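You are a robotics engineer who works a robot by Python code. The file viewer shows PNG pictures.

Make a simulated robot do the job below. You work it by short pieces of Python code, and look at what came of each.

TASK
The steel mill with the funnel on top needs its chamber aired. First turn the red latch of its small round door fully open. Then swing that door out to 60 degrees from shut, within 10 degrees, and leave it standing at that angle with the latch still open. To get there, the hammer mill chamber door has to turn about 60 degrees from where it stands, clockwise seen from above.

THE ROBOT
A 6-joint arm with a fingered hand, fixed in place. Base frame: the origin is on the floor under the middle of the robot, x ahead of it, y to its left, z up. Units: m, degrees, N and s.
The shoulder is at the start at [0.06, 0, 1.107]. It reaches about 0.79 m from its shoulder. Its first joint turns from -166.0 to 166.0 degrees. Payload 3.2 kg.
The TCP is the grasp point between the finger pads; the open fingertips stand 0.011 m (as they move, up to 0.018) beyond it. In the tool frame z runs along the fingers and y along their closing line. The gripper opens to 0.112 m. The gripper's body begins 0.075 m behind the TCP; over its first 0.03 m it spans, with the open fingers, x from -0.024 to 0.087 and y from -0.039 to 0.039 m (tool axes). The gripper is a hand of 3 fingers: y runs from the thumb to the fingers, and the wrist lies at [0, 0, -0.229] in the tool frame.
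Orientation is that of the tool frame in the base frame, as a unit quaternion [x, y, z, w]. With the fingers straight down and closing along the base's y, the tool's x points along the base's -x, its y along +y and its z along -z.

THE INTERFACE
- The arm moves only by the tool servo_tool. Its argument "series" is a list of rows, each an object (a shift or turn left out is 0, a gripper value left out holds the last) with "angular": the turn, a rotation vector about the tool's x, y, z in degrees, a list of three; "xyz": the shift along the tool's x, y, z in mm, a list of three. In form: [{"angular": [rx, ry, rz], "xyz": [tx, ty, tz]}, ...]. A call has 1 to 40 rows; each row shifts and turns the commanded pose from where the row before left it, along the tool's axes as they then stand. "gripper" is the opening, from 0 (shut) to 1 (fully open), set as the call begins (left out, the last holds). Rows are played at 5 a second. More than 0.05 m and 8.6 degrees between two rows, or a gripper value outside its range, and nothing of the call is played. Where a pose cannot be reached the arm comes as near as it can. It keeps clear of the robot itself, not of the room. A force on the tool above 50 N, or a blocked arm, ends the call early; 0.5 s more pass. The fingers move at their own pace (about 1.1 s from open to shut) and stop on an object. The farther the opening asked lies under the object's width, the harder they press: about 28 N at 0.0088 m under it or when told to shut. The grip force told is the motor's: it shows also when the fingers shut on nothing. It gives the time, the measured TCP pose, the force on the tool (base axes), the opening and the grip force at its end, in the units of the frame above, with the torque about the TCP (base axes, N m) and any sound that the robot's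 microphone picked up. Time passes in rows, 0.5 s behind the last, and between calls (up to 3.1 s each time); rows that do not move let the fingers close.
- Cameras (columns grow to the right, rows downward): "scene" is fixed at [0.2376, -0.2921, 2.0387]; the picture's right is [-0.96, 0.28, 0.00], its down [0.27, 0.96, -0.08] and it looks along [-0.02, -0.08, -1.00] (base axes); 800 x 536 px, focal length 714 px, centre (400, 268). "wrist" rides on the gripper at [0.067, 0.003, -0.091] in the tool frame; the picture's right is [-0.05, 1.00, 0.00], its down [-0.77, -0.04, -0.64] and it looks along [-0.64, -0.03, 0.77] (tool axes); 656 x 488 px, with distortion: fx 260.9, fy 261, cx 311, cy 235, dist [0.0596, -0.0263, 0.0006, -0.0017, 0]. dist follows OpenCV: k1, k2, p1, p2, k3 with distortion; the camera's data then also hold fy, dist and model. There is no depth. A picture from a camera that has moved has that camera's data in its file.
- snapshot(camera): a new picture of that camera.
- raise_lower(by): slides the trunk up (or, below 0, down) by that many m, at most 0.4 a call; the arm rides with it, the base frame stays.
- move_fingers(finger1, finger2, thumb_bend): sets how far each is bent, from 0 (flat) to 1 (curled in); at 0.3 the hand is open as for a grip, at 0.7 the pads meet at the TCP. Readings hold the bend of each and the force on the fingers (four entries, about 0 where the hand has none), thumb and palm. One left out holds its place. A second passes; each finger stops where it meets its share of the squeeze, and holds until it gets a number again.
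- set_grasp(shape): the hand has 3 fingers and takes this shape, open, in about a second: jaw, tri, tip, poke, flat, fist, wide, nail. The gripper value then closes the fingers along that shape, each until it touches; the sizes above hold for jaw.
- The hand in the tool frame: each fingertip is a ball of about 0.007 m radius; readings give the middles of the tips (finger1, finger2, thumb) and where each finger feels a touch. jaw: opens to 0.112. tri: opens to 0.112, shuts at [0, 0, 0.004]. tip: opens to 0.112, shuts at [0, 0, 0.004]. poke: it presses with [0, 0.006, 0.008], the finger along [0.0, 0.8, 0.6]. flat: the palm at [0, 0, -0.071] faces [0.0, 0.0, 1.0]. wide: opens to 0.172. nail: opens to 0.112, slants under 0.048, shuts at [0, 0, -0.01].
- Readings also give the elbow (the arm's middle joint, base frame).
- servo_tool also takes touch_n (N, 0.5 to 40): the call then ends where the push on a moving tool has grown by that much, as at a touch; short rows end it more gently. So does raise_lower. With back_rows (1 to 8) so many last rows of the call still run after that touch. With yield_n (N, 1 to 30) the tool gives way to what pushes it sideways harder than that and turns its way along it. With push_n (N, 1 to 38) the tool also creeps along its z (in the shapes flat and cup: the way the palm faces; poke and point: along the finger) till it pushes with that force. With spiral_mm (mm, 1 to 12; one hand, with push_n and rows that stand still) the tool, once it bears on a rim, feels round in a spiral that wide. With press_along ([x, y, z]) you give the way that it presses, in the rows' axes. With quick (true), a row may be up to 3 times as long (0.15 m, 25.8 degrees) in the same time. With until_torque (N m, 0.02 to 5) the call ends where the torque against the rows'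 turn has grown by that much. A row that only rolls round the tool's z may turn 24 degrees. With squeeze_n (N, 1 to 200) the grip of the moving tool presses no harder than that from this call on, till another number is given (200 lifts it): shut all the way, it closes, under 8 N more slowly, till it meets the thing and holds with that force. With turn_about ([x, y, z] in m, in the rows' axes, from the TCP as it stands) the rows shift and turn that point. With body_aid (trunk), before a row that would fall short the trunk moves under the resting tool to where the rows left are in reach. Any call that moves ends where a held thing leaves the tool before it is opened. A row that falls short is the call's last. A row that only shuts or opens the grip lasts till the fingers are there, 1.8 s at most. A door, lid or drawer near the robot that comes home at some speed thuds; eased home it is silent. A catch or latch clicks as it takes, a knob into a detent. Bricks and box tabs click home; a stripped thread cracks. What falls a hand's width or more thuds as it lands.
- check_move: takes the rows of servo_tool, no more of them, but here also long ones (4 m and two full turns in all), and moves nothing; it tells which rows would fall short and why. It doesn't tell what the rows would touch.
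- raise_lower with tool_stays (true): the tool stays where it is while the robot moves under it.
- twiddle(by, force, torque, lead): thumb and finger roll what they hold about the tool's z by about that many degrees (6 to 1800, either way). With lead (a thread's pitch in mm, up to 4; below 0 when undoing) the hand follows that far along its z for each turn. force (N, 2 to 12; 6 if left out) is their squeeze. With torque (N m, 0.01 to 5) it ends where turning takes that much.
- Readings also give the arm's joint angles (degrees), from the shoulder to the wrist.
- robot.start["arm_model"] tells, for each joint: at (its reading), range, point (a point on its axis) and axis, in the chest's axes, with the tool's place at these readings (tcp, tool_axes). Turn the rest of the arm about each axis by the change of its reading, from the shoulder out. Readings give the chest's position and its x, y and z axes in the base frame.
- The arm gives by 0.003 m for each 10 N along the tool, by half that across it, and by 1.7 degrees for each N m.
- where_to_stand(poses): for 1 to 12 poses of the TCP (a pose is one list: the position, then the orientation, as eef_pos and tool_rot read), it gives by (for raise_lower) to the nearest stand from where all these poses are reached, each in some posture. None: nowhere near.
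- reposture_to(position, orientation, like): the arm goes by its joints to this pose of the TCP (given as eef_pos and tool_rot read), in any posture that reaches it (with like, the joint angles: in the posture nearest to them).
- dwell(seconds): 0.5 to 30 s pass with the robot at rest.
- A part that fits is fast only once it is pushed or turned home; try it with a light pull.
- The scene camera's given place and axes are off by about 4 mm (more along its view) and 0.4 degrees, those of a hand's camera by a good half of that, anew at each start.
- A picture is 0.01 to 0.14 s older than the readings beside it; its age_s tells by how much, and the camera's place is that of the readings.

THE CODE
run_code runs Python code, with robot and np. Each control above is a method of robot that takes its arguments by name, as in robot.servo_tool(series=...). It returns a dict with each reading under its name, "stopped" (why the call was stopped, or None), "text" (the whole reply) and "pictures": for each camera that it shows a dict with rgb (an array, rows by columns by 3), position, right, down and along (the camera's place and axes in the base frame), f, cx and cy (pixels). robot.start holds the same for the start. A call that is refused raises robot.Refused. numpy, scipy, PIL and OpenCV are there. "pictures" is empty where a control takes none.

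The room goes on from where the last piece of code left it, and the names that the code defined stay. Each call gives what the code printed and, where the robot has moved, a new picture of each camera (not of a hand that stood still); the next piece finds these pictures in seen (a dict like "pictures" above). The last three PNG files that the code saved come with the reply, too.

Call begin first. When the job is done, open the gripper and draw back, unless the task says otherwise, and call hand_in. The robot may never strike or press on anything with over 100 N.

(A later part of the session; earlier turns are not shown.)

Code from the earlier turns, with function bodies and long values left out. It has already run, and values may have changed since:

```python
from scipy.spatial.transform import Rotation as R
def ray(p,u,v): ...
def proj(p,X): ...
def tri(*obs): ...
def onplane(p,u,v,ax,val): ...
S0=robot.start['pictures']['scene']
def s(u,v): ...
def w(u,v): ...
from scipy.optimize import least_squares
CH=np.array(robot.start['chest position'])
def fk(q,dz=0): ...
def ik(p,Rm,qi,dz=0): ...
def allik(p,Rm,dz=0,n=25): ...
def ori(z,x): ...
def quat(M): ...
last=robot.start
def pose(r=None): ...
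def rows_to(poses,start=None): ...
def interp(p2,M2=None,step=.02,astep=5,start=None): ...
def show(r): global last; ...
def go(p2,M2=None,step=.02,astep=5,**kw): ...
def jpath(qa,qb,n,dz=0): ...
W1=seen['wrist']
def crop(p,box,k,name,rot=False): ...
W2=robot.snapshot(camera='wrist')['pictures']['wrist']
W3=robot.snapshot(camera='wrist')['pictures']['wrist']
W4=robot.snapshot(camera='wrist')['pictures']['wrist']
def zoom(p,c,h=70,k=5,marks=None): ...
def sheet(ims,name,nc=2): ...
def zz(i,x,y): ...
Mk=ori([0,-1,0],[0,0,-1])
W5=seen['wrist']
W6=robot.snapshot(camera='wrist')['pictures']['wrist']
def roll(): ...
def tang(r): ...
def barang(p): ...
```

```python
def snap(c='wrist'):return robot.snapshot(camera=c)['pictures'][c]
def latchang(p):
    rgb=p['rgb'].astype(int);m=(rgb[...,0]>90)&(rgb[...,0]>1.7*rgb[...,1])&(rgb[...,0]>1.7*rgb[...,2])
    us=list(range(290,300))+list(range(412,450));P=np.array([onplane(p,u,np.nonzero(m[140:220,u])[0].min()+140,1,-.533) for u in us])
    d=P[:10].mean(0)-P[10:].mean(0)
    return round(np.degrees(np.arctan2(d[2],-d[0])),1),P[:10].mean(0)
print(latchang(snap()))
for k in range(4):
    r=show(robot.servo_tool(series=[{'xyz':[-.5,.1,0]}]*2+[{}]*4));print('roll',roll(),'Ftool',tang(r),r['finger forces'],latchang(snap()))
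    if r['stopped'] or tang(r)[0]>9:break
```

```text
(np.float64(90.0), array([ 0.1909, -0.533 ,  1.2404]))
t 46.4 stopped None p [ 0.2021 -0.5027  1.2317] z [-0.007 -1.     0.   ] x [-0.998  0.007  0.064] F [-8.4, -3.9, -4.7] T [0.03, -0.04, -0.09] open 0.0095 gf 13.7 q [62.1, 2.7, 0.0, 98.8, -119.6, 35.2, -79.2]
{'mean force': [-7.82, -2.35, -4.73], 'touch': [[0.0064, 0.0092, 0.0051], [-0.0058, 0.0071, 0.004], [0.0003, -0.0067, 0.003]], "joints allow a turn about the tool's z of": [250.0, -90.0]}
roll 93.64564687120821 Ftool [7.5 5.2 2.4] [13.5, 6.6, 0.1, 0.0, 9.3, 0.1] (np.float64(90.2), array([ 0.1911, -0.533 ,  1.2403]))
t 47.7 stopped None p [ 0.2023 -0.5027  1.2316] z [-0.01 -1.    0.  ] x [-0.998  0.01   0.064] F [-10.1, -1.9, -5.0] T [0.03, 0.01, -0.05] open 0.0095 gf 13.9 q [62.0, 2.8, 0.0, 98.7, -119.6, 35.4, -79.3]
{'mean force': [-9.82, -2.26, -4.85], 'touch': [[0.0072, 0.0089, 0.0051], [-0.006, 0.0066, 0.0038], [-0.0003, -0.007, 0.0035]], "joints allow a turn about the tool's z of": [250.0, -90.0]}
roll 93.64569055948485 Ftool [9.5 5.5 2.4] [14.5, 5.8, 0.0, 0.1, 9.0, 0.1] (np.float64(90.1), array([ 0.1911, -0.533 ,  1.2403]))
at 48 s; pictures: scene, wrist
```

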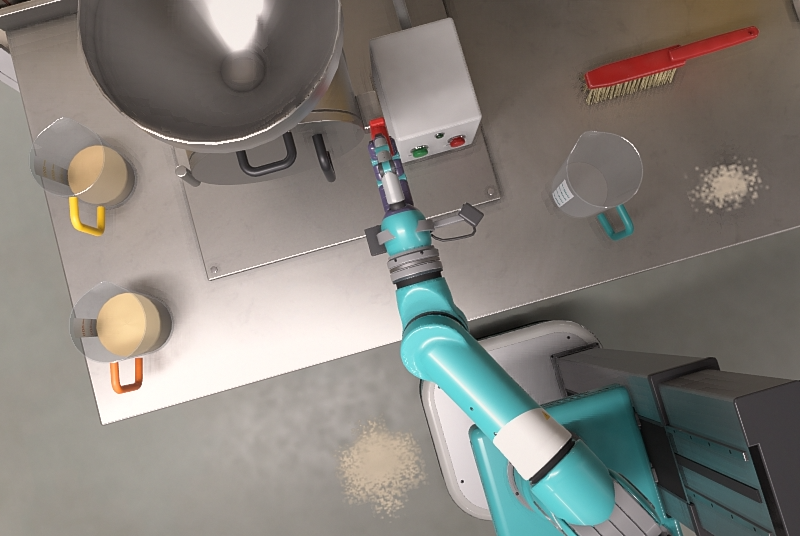

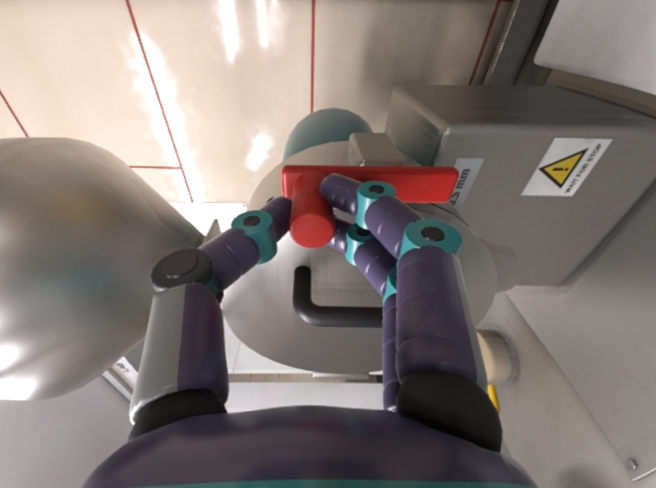

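```python
r=show(robot.servo_tool(series=[{'xyz':[1,.3,0]}]*2+[{}]*2));print(tang(r))
r=show(robot.servo_tool(series=[{}]*5,gripper=.45));print(latchang(snap()))
r=show(robot.servo_tool(series=[{'xyz':[0,0,-10]}]*7+[{}]))
```

```text
t 48.8 stopped None p [ 0.2021 -0.5029  1.2314] z [-0.007 -1.     0.   ] x [-0.998  0.007  0.064] F [-8.0, -1.1, -4.0] T [0.02, -0.05, -0.02] open 0.0094 gf 13.8 q [62.3, 2.8, 0.0, 98.8, -119.9, 35.2, -78.8]
{'mean force': [-6.57, -2.77, -3.18], 'touch': [[0.0072, 0.0092, 0.0047], [-0.0062, 0.0064, 0.0038], [-0.001, -0.0068, 0.0033]], "joints allow a turn about the tool's z of": [250.0, -90.0]}
[6.3 3.6 2.8]
t 52.2 stopped None p [ 0.2014 -0.5044  1.2318] z [-0.007 -1.     0.   ] x [-0.998  0.007  0.064] F [0.0, 0.3, 0.7] T [-0.04, 0.04, 0.01] open 0.0503 gf 0.1 q [62.6, 2.8, 0.0, 99.0, -120.3, 34.9, -78.2]
{'mean force': [-0.04, -0.31, -0.33], "joints allow a turn about the tool's z of": [250.0, -90.0]}
(np.float64(90.3), array([ 0.1914, -0.533 ,  1.2391]))
t 54.3 stopped None p [ 0.2072 -0.433   1.231 ] z [-0.008 -1.     0.003] x [-0.998  0.009  0.059] F [-0.6, -0.4, 0.1] T [0.01, -0.03, -0.03] open 0.0503 gf 0.1 q [54.0, -8.5, 0.0, 111.2, -118.3, 44.5, -84.3]
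{"joints allow a turn about the tool's z of": [250.0, -80.0]}
at 54 s; pictures: scene, wrist
```

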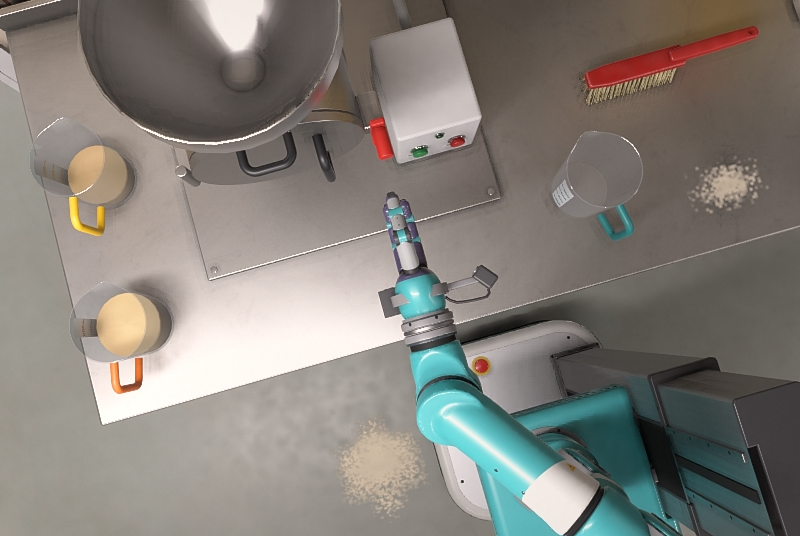

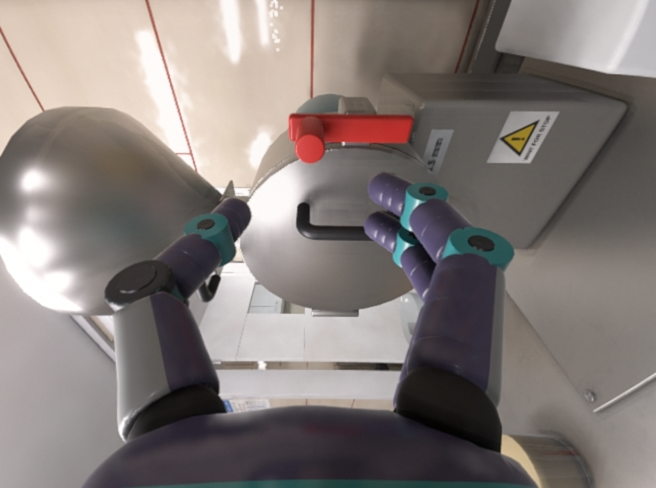

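```python
W7=seen['wrist'];S7=seen['scene']
def vline(*obs):
    A=[];b=[]
    for p,u,v in obs:
        o,d=ray(p,u,v);n=np.array([-d[1],d[0]]);n/=np.linalg.norm(n);A.append(n);b.append(n@o[:2])
    x=np.linalg.lstsq(np.array(A),np.array(b),rcond=None)[0];return x,np.array(A)@x-b
hb=vline((W1,330,190),(W2,411,220),(W3,955/2,190/2),(W5,422,210),(W6,532,150),(W7,340,233));print(hb)
hg=vline((W2,593,214),(W3,1235/2,118/2),(W4,1254/2,505/2),(W5,601,202));print(hg)
H=np.array([*hb[0],1.19]);HG=np.array([*hg[0],1.19])
mk=np.array([H+[0,0,z] for z in (-.03,-.015,0,.015,.03)])
sheet([zoom(p,proj(p,H)[0],70,4,mk)[0] for p in (W1,W2,W3,W5,W6,W7)],'a.png',3)
def Rz(a):return R.from_euler('z',a,degrees=True).as_matrix()
dz=last['chest position'][2]-CH[2]
for y0,y1 in [(15,-45),(15,-35),(10,-30)]:
    q=np.array([52,11,0,106,-135,53,26.]);print(y0,y1)
    for a in range(0,71,10):
        p=HG+Rz(-a)@(H-HG);M=Rz(y0+(y1-y0)*a/60)@Mk
        q,e=ik(p,M,q,dz);print('  ',a,p,q.round(0),round(e,3))
```

```text
(array([ 0.2689, -0.4977]), array([ 0.0002, -0.0011, -0.0028,  0.0005,  0.0009,  0.0024]))
(array([ 0.4242, -0.5308]), array([-0.0014, -0.0004,  0.0012,  0.0007]))
15 -45
   0 [ 0.2689 -0.4977  1.19  ] [  62.    5.    0.  106. -153.   28.   51.] 0.0
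   10 [ 0.277  -0.4713  1.19  ] [  51.    5.    0.  106. -129.   45.   22.] 0.0
   20 [ 0.2896 -0.4466  1.19  ] [  41.    8.    0.  101. -122.   66.    6.] 0.0
   30 [ 0.3063 -0.4245  1.19  ] [  34.   15.    0.   92. -121.   86.   -7.] 0.0
   40 [ 0.3265 -0.4056  1.19  ] [  29.   24.    0.   78. -124.  104.  -20.] 0.0
   50 [ 0.3498 -0.3906  1.19  ] [  26.   37.    0.   57. -132.  123.  -39.] 0.0
   60 [ 0.3752 -0.3798  1.19  ] [  24.   60.    0.   14. -148.  136.  -69.] 0.056
   70 [ 0.4022 -0.3736  1.19  ] [  22.   62.    0.   14. -152.  136.  -68.] 0.285
15 -35
   0 [ 0.2689 -0.4977  1.19  ] [  62.    5.    0.  106. -153.   28.   51.] 0.0
   10 [ 0.277  -0.4713  1.19  ] [  52.    4.    0.  107. -131.   43.   25.] 0.0
   20 [ 0.2896 -0.4466  1.19  ] [  43.    6.    0.  104. -123.   61.   10.] 0.0
   30 [ 0.3063 -0.4245  1.19  ] [  35.   11.    0.   97. -121.   79.   -2.] 0.0
   40 [ 0.3265 -0.4056  1.19  ] [  29.   19.    0.   87. -122.   95.  -13.] 0.0
   50 [ 0.3498 -0.3906  1.19  ] [  25.   29.    0.   71. -126.  111.  -26.] 0.0
   60 [ 0.3752 -0.3798  1.19  ] [  23.   43.    0.   46. -135.  127.  -46.] 0.0
   70 [ 0.4022 -0.3736  1.19  ] [  22.   60.    0.   14. -145.  132.  -65.] 0.116
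10 -30
   0 [ 0.2689 -0.4977  1.19  ] [  58.    6.    0.  104. -139.   34.   36.] 0.0
   10 [ 0.277  -0.4713  1.19  ] [  50.    5.    0.  105. -128.   48.   19.] 0.0
   20 [ 0.2896 -0.4466  1.19  ] [  42.    7.    0.  103. -122.   63.    8.] 0.0
   30 [ 0.3063 -0.4245  1.19  ] [  35.   11.    0.   97. -121.   79.   -2.] 0.0
   40 [ 0.3265 -0.4056  1.19  ] [  29.   18.    0.   88. -121.   93.  -11.] 0.0
   50 [ 0.3498 -0.3906  1.19  ] [  25.   26.    0.   76. -124.  107.  -22.] 0.0
   60 [ 0.3752 -0.3798  1.19  ] [  23.   37.    0.   57. -130.  120.  -37.] 0.0
   70 [ 0.4022 -0.3736  1.19  ] [  22.   59.    0.   14. -142.  130.  -64.] 0.02
at 54 s; pictures: a.png
```

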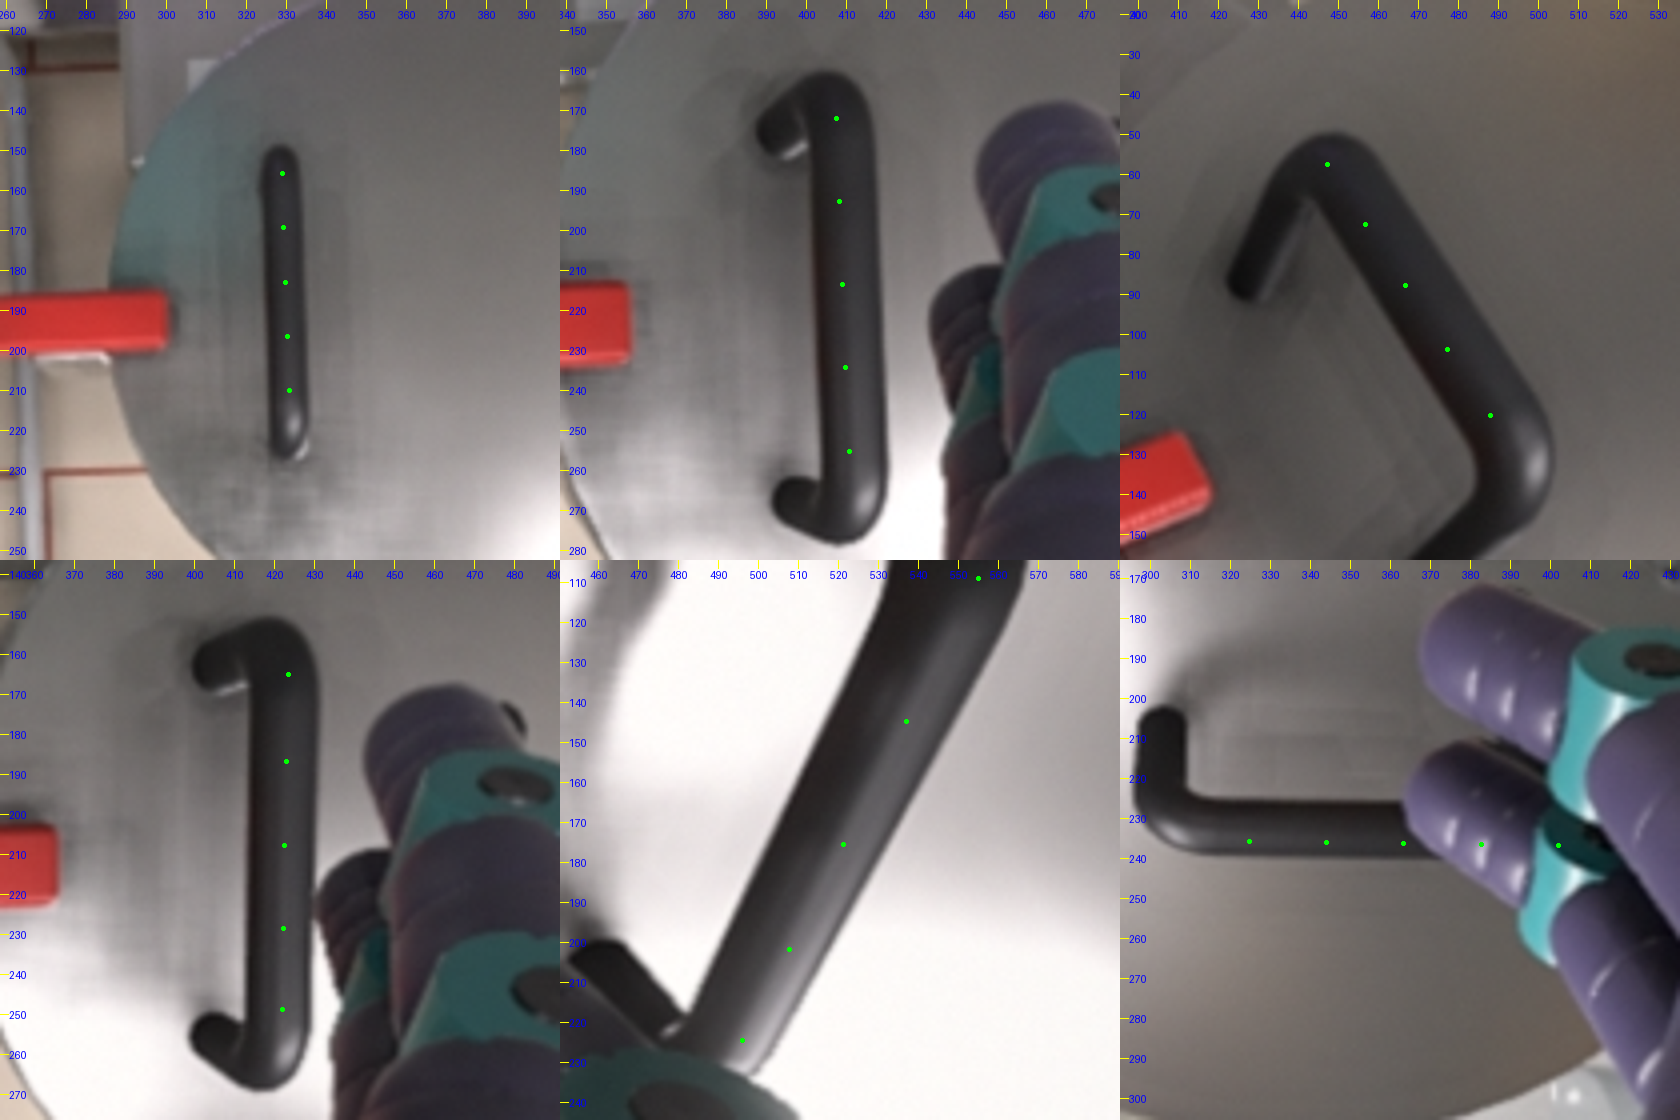

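```python
OBS={
'knob':[zz(0,187,308),zz(1,836,315),zz(2,175,990),zz(3,821,1068),w(108,515),(W6,308.3,195.7),(W5,278.5,218.5),s(1100,622)],
'tip':[zz(0,520,327),zz(1,1294,311),zz(2,550,960),zz(3,1303,980),w(145,700),(W6,426,159)],
'htop':[(W2,594,249),(W3,636,83),(W4,623,289),(W5,597,237),s(165,685)],
'hbot':[(W2,591,179),(W3,598,35),(W4,631,215),(W5,605,167)],
'ft':[(W2,397,268),(W3,473.5,161),(W4,414.5,307.5),w(95,853),(W5,404.5,255),(W6,461,206),(W7,303,206),s(708,540)],
'fb':[(W2,393,175),(W3,428,87.5),(W4,414,209.5),w(252,702),(W5,405,163),(W6,508,74)],
'lamp':[(W1,199,49),(W2,208,20),(W3,218.5,45),(W4,195,8.5),w(225,190),s(1198,543)],
'sign':[(W1,310.5,80),(W2,348.5,68),(W3,334.5,66),(W4,361.5,54.5),w(220,490),(W5,358,29),(W7,518,141)],
'red':[(W1,172,7),(W3,178,16),w(272,98),s(1270,568)],
}
def corr(p,x):
    q=dict(p);B=np.stack([p['right'],p['down'],p['along']],1)
    d=x[:6] if 'dist' in p else x[6:12]
    q['position']=p['position']+B@d[:3];B=B@R.from_rotvec(d[3:]).as_matrix()
    q['right'],q['down'],q['along']=B.T;return q
names=list(OBS);X0=np.concatenate([tri(*OBS[n])[0] for n in names])
def res(x):
    out=[x[:3]/.0025,x[3:6]/.004,x[6:9]/.005,x[9:12]/.007]
    for i,n in enumerate(names):
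        for p,u,v in OBS[n]:out.append((proj(corr(p,x),x[12+3*i:15+3*i])[0]-[u,v])/1.2)
    for pc in (W6,):
        pass
    for p,u,v in [(W1,330,190),(W2,411,220),(W3,477.5,95),(W5,421.7,210),(W6,531.5,150),(W7,340,233),(S0,324,160)]:
        o,d=ray(corr(p,x),u,v);n=np.array([-d[1],d[0]]);n/=np.linalg.norm(n);out.append([n@(x[-2:]-o[:2])/.001])
    return np.concatenate(out)
sol=least_squares(res,np.r_[np.zeros(12),X0,H[:2]],loss='soft_l1',x_scale=.003);CX=sol.x
print(CX[:12],np.sqrt(np.mean(res(CX)**2)))
for i,n in enumerate(names):print(n,CX[12+3*i:15+3*i])
print('bar',CX[-2:])
```

```text
[ 0.0017  0.0036  0.0017  0.0003  0.0007 -0.0036 -0.0014 -0.0029  0.0004
  0.0044 -0.0028 -0.002 ] 0.5803956862342046
knob [ 0.1666 -0.4912  1.1967]
tip [ 0.2359 -0.5275  1.1964]
htop [ 0.4341 -0.5401  1.2255]
hbot [ 0.4337 -0.5396  1.1674]
ft [ 0.2712 -0.5363  1.2364]
fb [ 0.2701 -0.5362  1.1567]
lamp [ 0.1066 -0.5569  0.9982]
sign [ 0.2506 -0.6553  0.9871]
red [ 0.0764 -0.5505  0.9489]
bar [ 0.2701 -0.4975]
at 54 s; pictures: none, as the robot has not moved
```

```python
H=np.array([.269,-.498,1.193]);HG=np.array([.433,-.539,1.193])
Mh=Rz(10)@Mk
r=go(H-Mh[:,2]*.07,Mh,astep=5)
r=show(robot.dwell(seconds=.5))
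r=go(H-Mh[:,2]*.03,Mh,step=.008)
r=show(robot.dwell(seconds=.5))
W8=snap();S8=snap('scene');p,M=pose();tips=p+np.array(r['fingertips'])@M.T
mk=np.array([H+[0,0,z] for z in (-.03,-.015,0,.015,.03)])
sheet([zoom(corr(W8,CX),proj(W8,H)[0],100,4,np.r_[mk,tips])[0],zoom(corr(S8,CX),proj(S8,H)[0],50,8,np.r_[mk,tips])[0]],'a.png')
```

```text
t 58.5 stopped None p [ 0.254  -0.4287  1.1932] z [ 0.176 -0.984 -0.003] x [-0.005  0.003 -1.   ] F [-0.3, -0.7, 0.6] T [-0.04, 0.0, -0.01] open 0.0503 gf 0.1 q [52.9, -6.8, 0.0, 117.4, -134.3, 38.6, 29.1]
{"joints allow a turn about the tool's z of": [140.0, -200.0]}
t 59.0 stopped None p [ 0.2538 -0.4286  1.1933] z [ 0.177 -0.984 -0.005] x [-0.006  0.003 -1.   ] F [0.0, -0.2, -0.1] T [0.06, 0.01, 0.0] open 0.0503 gf 0.0 q [52.9, -6.8, 0.0, 117.4, -134.3, 38.6, 29.2]
{'mean force': [0.0, 0.17, -0.1]}
t 60.5 stopped None p [ 0.2642 -0.4681  1.1941] z [ 0.179 -0.984 -0.002] x [ 0.002  0.002 -1.   ] F [-0.1, 0.3, 0.3] T [0.01, 0.01, 0.01] open 0.0503 gf 0.2 q [56.1, 0.5, 0.0, 109.8, -137.2, 35.6, 33.3]
{"joints allow a turn about the tool's z of": [140.0, -200.0]}
t 61.0 stopped None p [ 0.2643 -0.4677  1.194 ] z [ 0.178 -0.984 -0.001] x [ 0.001  0.001 -1.   ] F [0.7, 0.8, -0.4] T [0.0, 0.01, -0.02] open 0.0503 gf 0.1 q [56.1, 0.4, 0.0, 109.8, -137.3, 35.7, 33.4]
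{'mean force': [-0.09, -0.06, 0.3]}
at 61 s; pictures: scene, wrist, a.png
```

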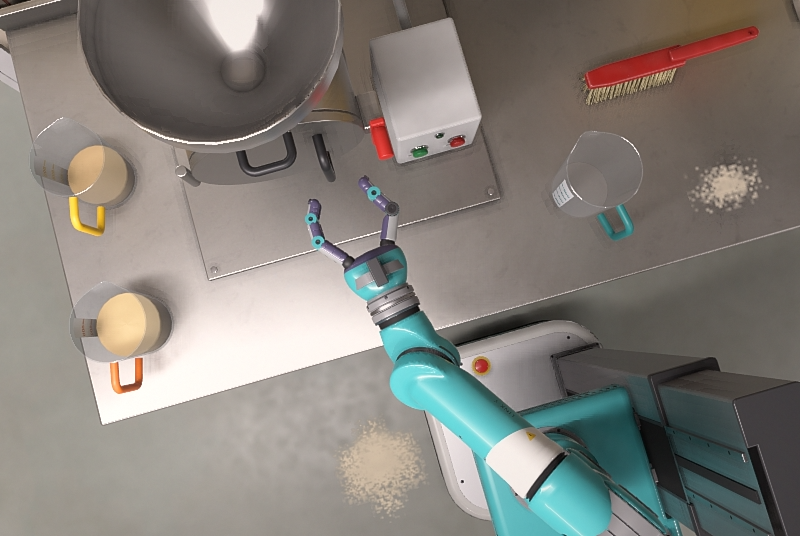

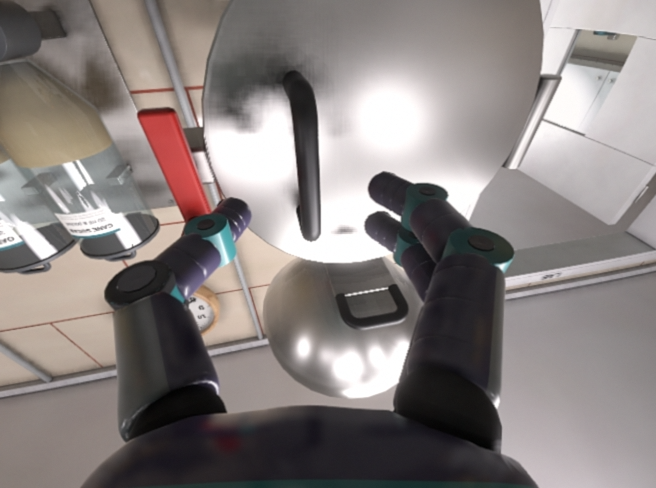

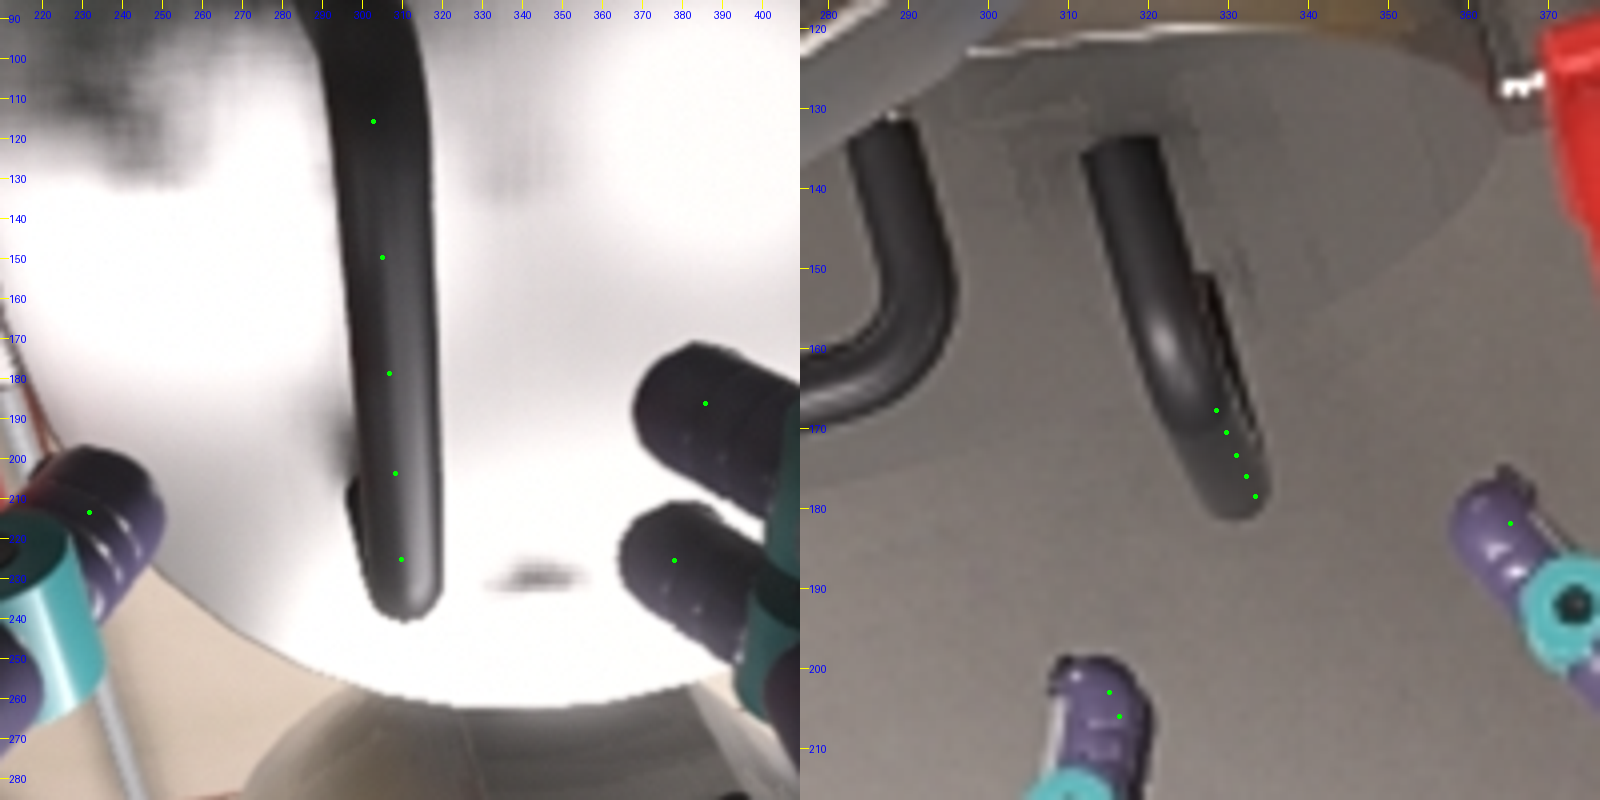

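```python
r=go(H+Mh[:,2]*.002+[.0005,0,0],Mh,step=.005,touch_n=4)
r=show(robot.dwell(seconds=.5))
r=show(robot.servo_tool(series=[{}]*10,gripper=0,squeeze_n=16));print(r['fingertips'],r['finger forces'])
```

```text
t 62.8 stopped None p [ 0.2694 -0.5002  1.1939] z [ 0.17  -0.985  0.003] x [ 0.001 -0.003 -1.   ] F [0.3, -0.4, 0.3] T [0.0, -0.01, -0.03] open 0.0503 gf 0.1 q [58.2, 6.2, 0.0, 102.9, -137.9, 33.5, 34.6]
{"joints allow a turn about the tool's z of": [140.0, -200.0]}
t 63.3 stopped None p [ 0.2695 -0.5     1.1937] z [ 0.172 -0.985  0.001] x [ 0.001 -0.001 -1.   ] F [-0.6, -0.7, -0.7] T [0.01, 0.03, -0.05] open 0.0503 gf 0.0 q [58.2, 6.2, 0.0, 103.0, -138.0, 33.5, 34.6]
{'mean force': [0.02, 0.15, -0.05]}
t 67.3 stopped None p [ 0.2695 -0.5002  1.1937] z [ 0.173 -0.985  0.002] x [ 0.    -0.002 -1.   ] F [1.4, -0.5, -0.1] T [0.03, 0.0, 0.03] open 0.0073 gf 16.2 q [58.2, 6.2, 0.0, 103.0, -138.0, 33.5, 34.6]
{'mean force': [0.25, -0.18, -0.03], 'touch': [[0.01, 0.0068, 0.002], [-0.01, 0.0062, 0.0018], [-0.0004, -0.006, 0.0015]], "joints allow a turn about the tool's z of": [140.0, -200.0]}
[[0.0099, 0.0097, 0.004], [-0.0098, 0.01, 0.004], [0.0, -0.01, 0.0026]] [6.9, 6.8, 0.0, 0.0, 13.9, 0.0]
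at 67 s; pictures: scene, wrist
```

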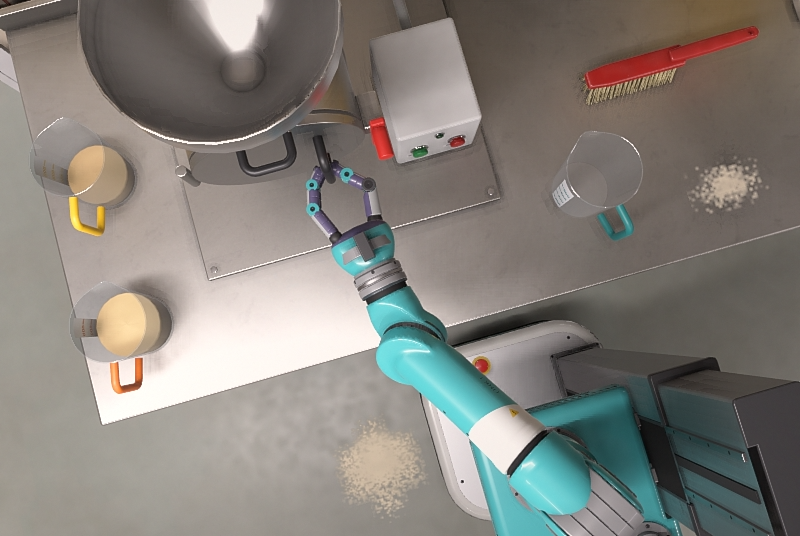

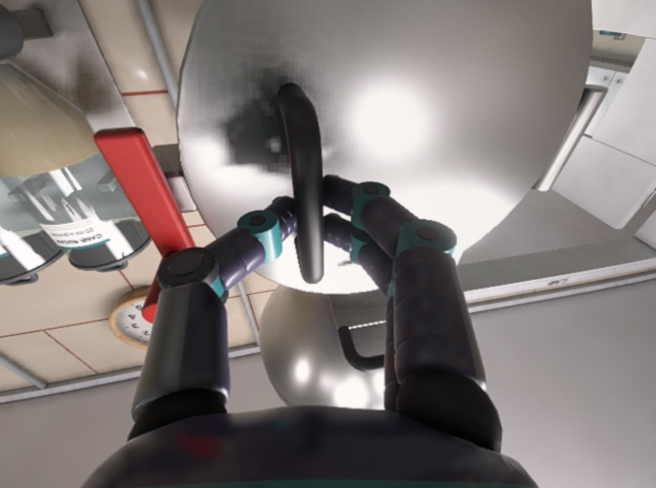

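```python
P0,M0=pose()
def dpose(a):return HG+Rz(-a)@(P0-HG),Rz(-a*40/60)@M0
def swing(a0,a1,st=1.5,**kw):
    n=int(np.ceil(abs(a1-a0)/st))
    rows=rows_to([dpose(a0+(a1-a0)*k/n) for k in range(1,n+1)],dpose(a0))+[{}]*3
    r=show(robot.servo_tool(series=rows,**kw))
    p,M=pose(r);d=p-HG;d0=P0-HG
    print('angle',np.degrees(np.arctan2(d0[1],d0[0])-np.arctan2(d[1],d[0])).round(1),'radius',np.linalg.norm(d[:2]).round(4),'of',np.linalg.norm(d0[:2]).round(4),r['finger forces'])
    return r
r=swing(0,5,1,touch_n=10)
if not r['stopped']: r=swing(5,15,touch_n=10)
```

```text
t 69.1 stopped None p [ 0.2739 -0.4859  1.1924] z [ 0.112 -0.994  0.008] x [ 0.002 -0.008 -1.   ] F [0.7, -0.9, 4.3] T [-0.01, -0.01, 0.01] open 0.0067 gf 15.7 q [54.0, 5.8, 0.0, 104.0, -132.0, 41.0, 26.0]
{'mean force': [1.03, -0.69, 4.21], 'touch': [[0.0098, 0.0059, 0.0019], [-0.0101, 0.0054, 0.0022], [0.0003, -0.0052, 0.0001]], "joints allow a turn about the tool's z of": [140.0, -190.0]}
angle 5.1 radius 0.1677 of 0.168 [7.0, 7.0, 0.0, 0.0, 13.4, 0.1]
t 70.8 stopped stopped in row 6: the held thing left the tool; the commanded pose is now the measured one p [ 0.2826 -0.4706  1.1918] z [ 0.034 -0.999  0.   ] x [ 0.002  0.    -1.   ] F [1.7, -0.8, 0.6] T [0.04, 0.0, -0.05] open 0.002 gf 15.9 q [48.5, 6.0, 0.0, 103.5, -125.4, 50.4, 16.1]
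{'touch': [[0.0097, 0.0151, -0.0155], [-0.0094, 0.0141, -0.0134], None], "joints allow a turn about the tool's z of": [150.0, -190.0], 'stopped in row 6': 'the held thing left the tool; the commanded pose is now the measured one'}
angle 11.1 radius 0.1652 of 0.168 [1.4, 0.9, 0.0, 0.1, 0.1, 0.1]
at 71 s; pictures: scene, wrist
```

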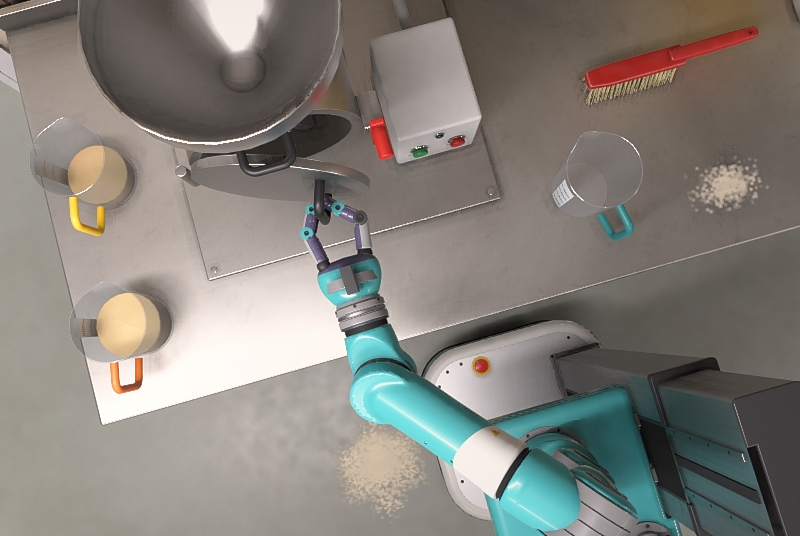

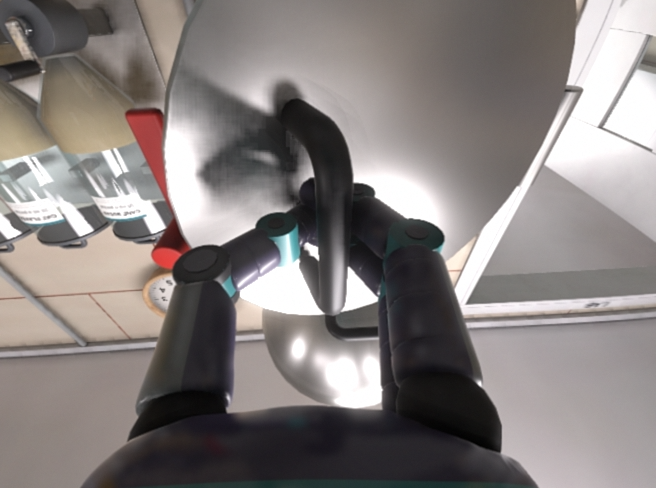

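```python
W9=seen['wrist'];S9=seen['scene'];print(last['fingertips'])
HGx=np.array([.4339,-.5398,1.1965])
th=np.radians(np.arange(0,360,10))
def door(a):
    disc=np.stack([.3225+.1045*np.cos(th),np.full_like(th,-.5365),1.1965+.1045*np.sin(th)],1)
    hd=np.array([[.2703,-.5363,1.2365],[.2703,-.5363,1.1565],[.2703,-.52,1.2365],[.2703,-.52,1.1565]]+[[.2701,-.4975,1.1965+z] for z in (-.025,-.0125,0,.0125,.025)])
    return HGx+(np.r_[disc,hd]-HGx)@Rz(-a).T
def over(p,a,c,h,k):return zoom(corr(p,CX),c,h,k,door(a))[0]
sheet([over(S0,0,(290,190),125,3),over(W5,0,(470,200),125,3),over(S9,17,(290,190),125,3),over(W9,17,(290,190),125,3)],'a.png')
```

```text
[[0.0099, 0.0031, 0.0025], [-0.0104, 0.0021, 0.0016], [0.0007, -0.0005, -0.001]]
at 71 s; pictures: a.png
```

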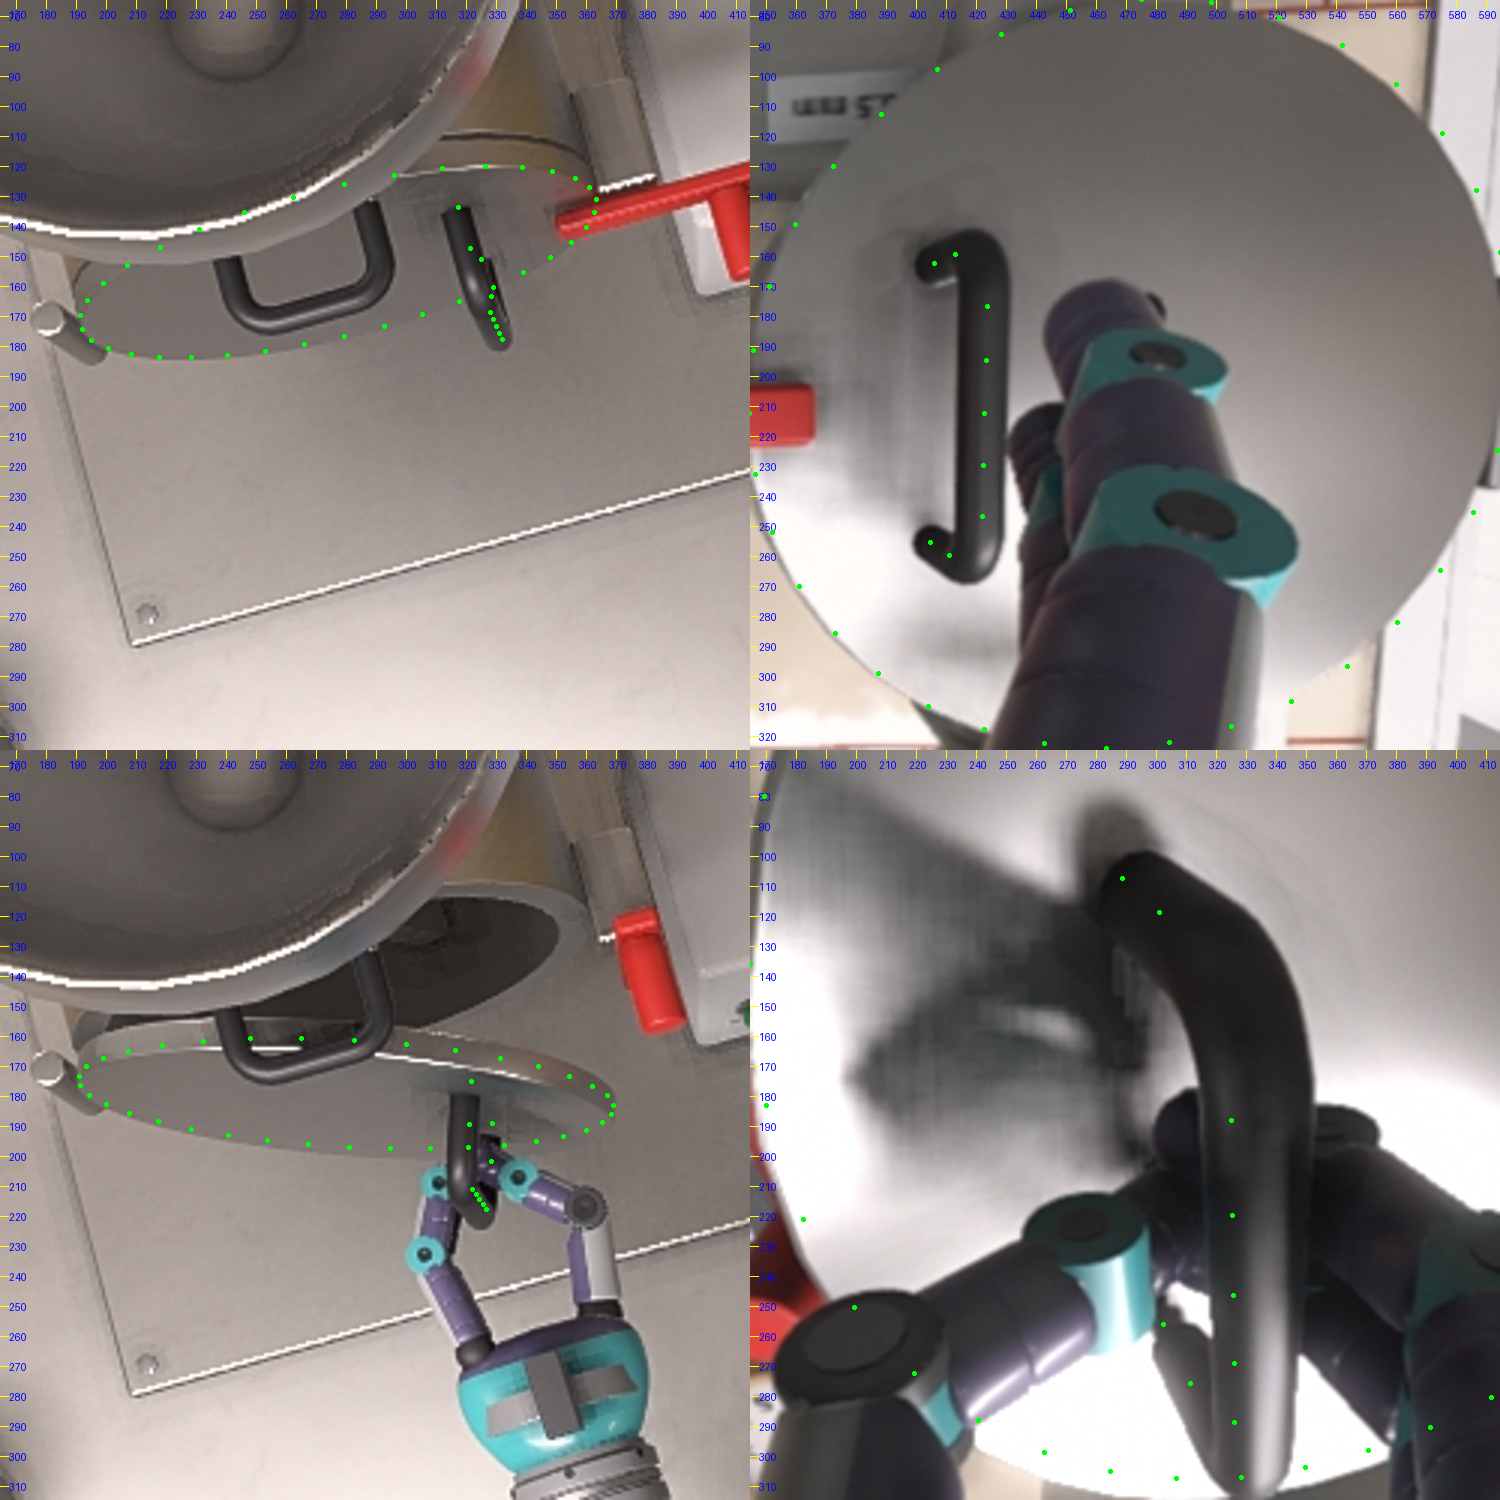

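```python
H0=np.array([.2701,-.4975,1.1925]);HGy=np.array([.4339,-.5398,1.1925])
def bar(a):return HGy+Rz(-a)@(H0-HGy)
p,M=pose();print('bar in tool',M.T@(bar(18.5)-p))
def dpose(a):
    f=(a-18.5)/41.5;M=Rz(2-38*f)@Mk
    return bar(a)-M@np.array([0,.008-.003*min(1,3*f),-.019+.003*min(1,3*f)]),M
q=np.array(last['joint angles'])
for a in (18.5,30,40,50,60,64):
    q,e=ik(*dpose(a),q,dz);print(a,dpose(a)[0],q.round(0),round(e,3))
print(robot.check_move(series=rows_to([dpose(a) for a in np.arange(20,63,1.5)]))['text'])
```

```text
bar in tool [-0.0007  0.0102 -0.0226]
18.5 [ 0.2847 -0.467   1.1925] [  48.    6.    0.  103. -125.   51.   15.] 0.0
30 [ 0.3053 -0.4368  1.1925] [  37.   11.    0.   97. -120.   74.   -0.] 0.0
40 [ 0.326  -0.4158  1.1925] [  31.   19.    0.   85. -121.   93.  -13.] 0.0
50 [ 0.3493 -0.3992  1.1925] [  26.   30.    0.   69. -125.  110.  -27.] 0.0
60 [ 0.3752 -0.3868  1.1925] [  24.   46.    0.   40. -136.  127.  -50.] 0.0
64 [ 0.3861 -0.3832  1.1925] [  24.   59.    0.   14. -143.  131.  -65.] 0.025
every row is in reach
fingertips at the last pose, as now bent (base frame): [[0.38, -0.388, 1.183], [0.38, -0.388, 1.203], [0.38, -0.383, 1.193]]
at 71 s; pictures: scene, wrist
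```

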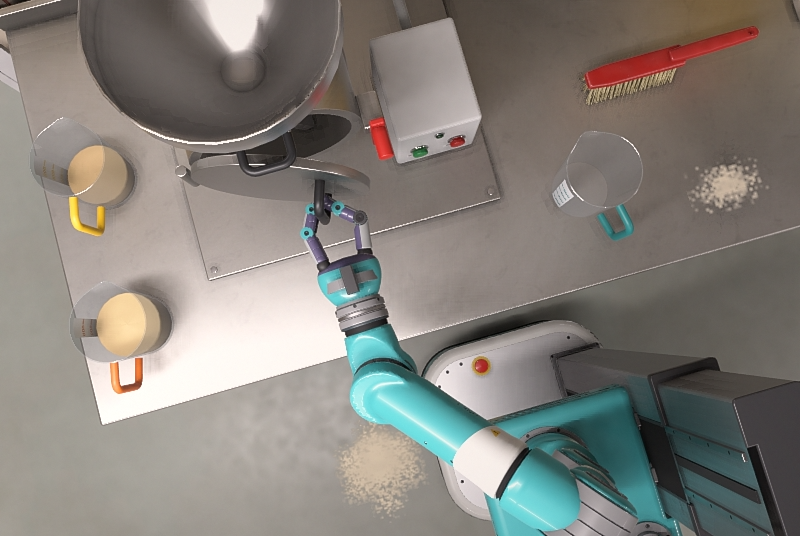

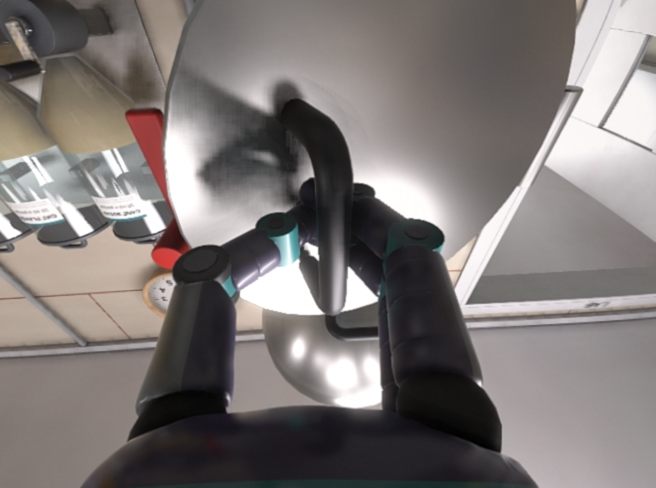

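```python
def swing(a0,a1,st=1.,**kw):
    n=int(np.ceil(abs(a1-a0)/st))
    r=show(robot.servo_tool(series=rows_to([dpose(a0+(a1-a0)*k/n) for k in range(1,n+1)])+[{}]*3,**kw));print(r['finger forces'],'aim',dpose(a1)[0])
    return r
r=swing(18.5,38,touch_n=10)
Sx=snap('scene');Wx=snap()
sheet([over(Sx,38,(290,220),125,3),over(Wx,38,(290,190),125,3)],'a.png')
```

```text
t 75.7 stopped None p [ 0.3212 -0.4206  1.1927] z [-0.273 -0.962 -0.004] x [ 0.001  0.004 -1.   ] F [1.1, -3.4, -0.5] T [0.02, 0.01, -0.06] open 0.0 gf 16.3 q [31.7, 17.1, 0.0, 88.0, -120.1, 89.0, -10.6]
{'mean force': [1.79, -3.56, 0.13], 'touch': [[0.0101, 0.0118, -0.0114], [-0.0098, 0.0126, -0.0122], None], "joints allow a turn about the tool's z of": [180.0, -160.0]}
[1.6, 1.3, 0.0, 0.1, 0.1, 0.0] aim [ 0.3217 -0.4196  1.1925]
at 76 s; pictures: scene, wrist, a.png
```

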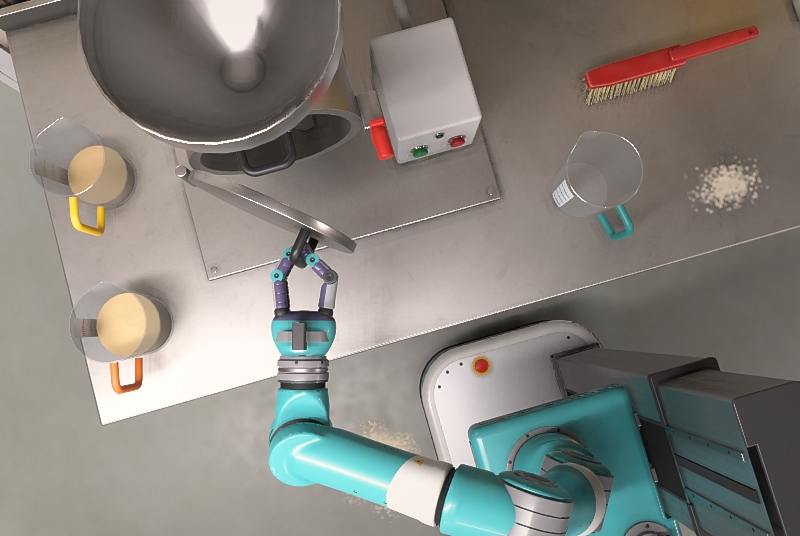

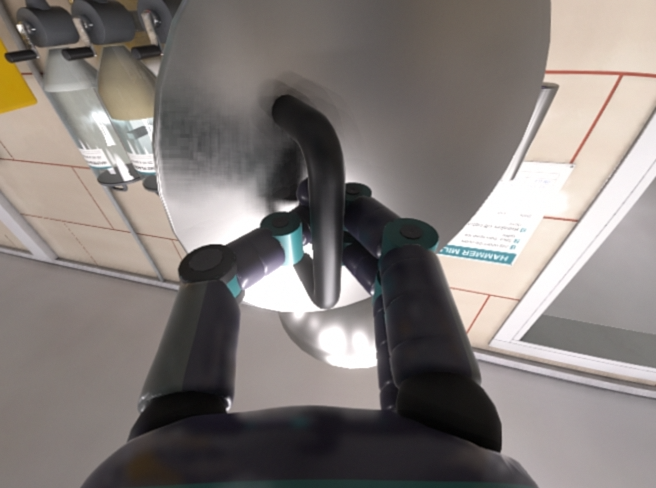

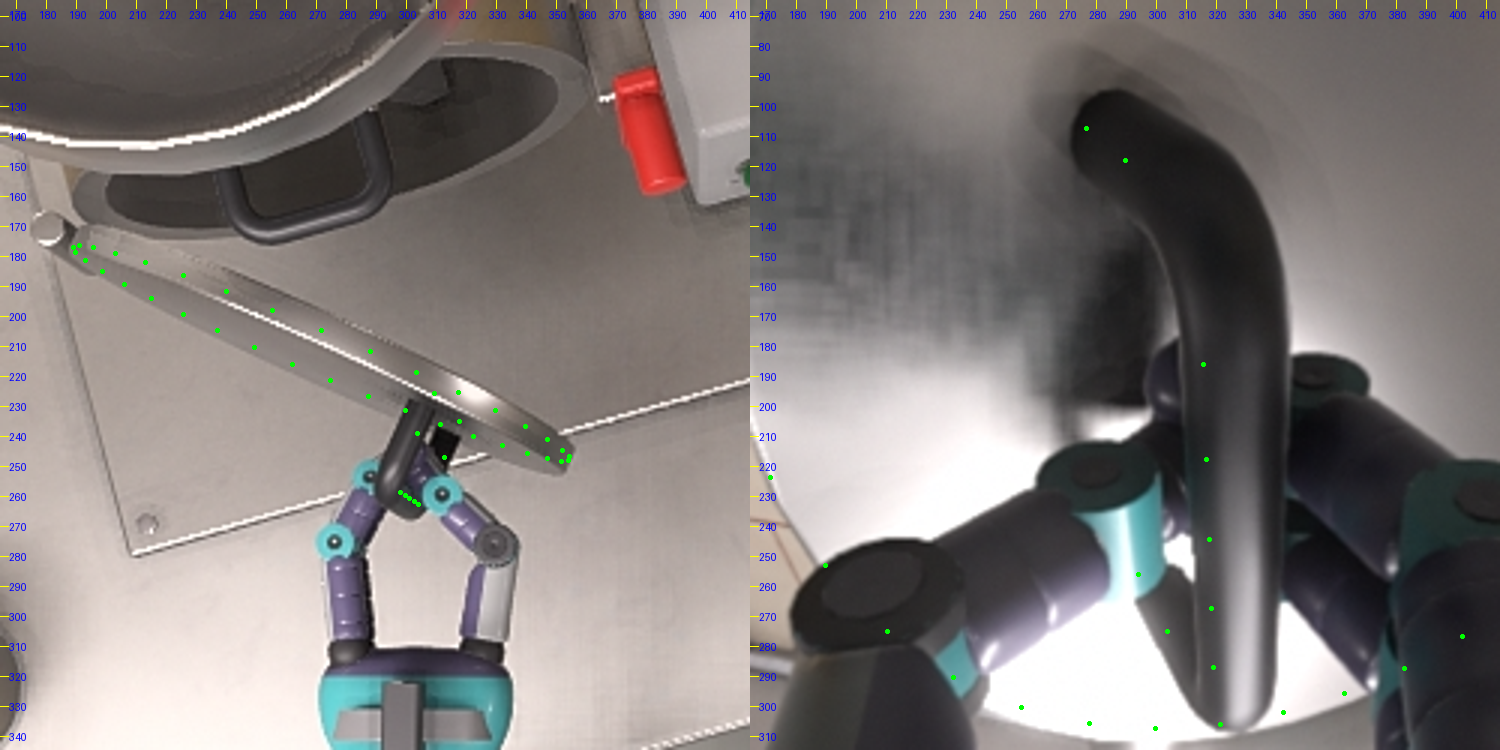

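```python
r=show(robot.raise_lower(by=.08,tool_stays=True))
r=swing(38,52,touch_n=10)
r=swing(52,58.5,.65,touch_n=10)
Sx=snap('scene');Wx=snap()
sheet([over(Sx,60,(270,240),125,3),over(Wx,60,(290,190),125,3)],'a.png')
```

```text
t 77.4 stopped None p [ 0.3212 -0.4206  1.1925] z [-0.276 -0.961 -0.005] x [-0.     0.005 -1.   ] F [1.9, -2.7, 0.8] T [0.0, -0.01, -0.05] open 0.0 gf 16.5 q [31.7, 21.2, 0.0, 99.4, -125.0, 91.1, 4.5]
{'touch': [[0.0101, 0.0119, -0.0115], [-0.0103, 0.0124, -0.0117], None]}
t 80.9 stopped None p [ 0.3534 -0.3958  1.1923] z [-0.475 -0.88   0.002] x [-0.002 -0.001 -1.   ] F [2.3, -6.8, 2.6] T [0.0, -0.01, -0.11] open 0.0 gf 16.3 q [25.9, 33.9, 0.0, 78.7, -126.2, 113.0, -14.6]
{'mean force': [2.0, -5.72, 2.01], 'touch': [[0.0092, 0.014, -0.0117], [-0.0099, 0.0131, -0.0111], None], "joints allow a turn about the tool's z of": [180.0, -150.0]}
[2.2, 1.9, 0.0, 0.0, 0.1, 0.1] aim [ 0.3543 -0.3963  1.1925]
t 83.7 stopped None p [ 0.3718 -0.3896  1.1922] z [-0.569 -0.823 -0.002] x [ 0.006 -0.002 -1.   ] F [0.9, -4.5, 1.0] T [-0.04, -0.02, -0.05] open 0.0 gf 15.5 q [24.5, 42.4, 0.0, 63.1, -130.6, 124.3, -27.3]
{'mean force': [0.79, -4.43, 1.42], 'touch': [[0.0099, 0.0121, -0.0118], [-0.0102, 0.0116, -0.0124], None], "joints allow a turn about the tool's z of": [200.0, -140.0]}
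[1.4, 1.4, 0.0, 0.0, 0.0, 0.0] aim [ 0.3712 -0.3884  1.1925]
at 84 s; pictures: scene, wrist, a.png
```

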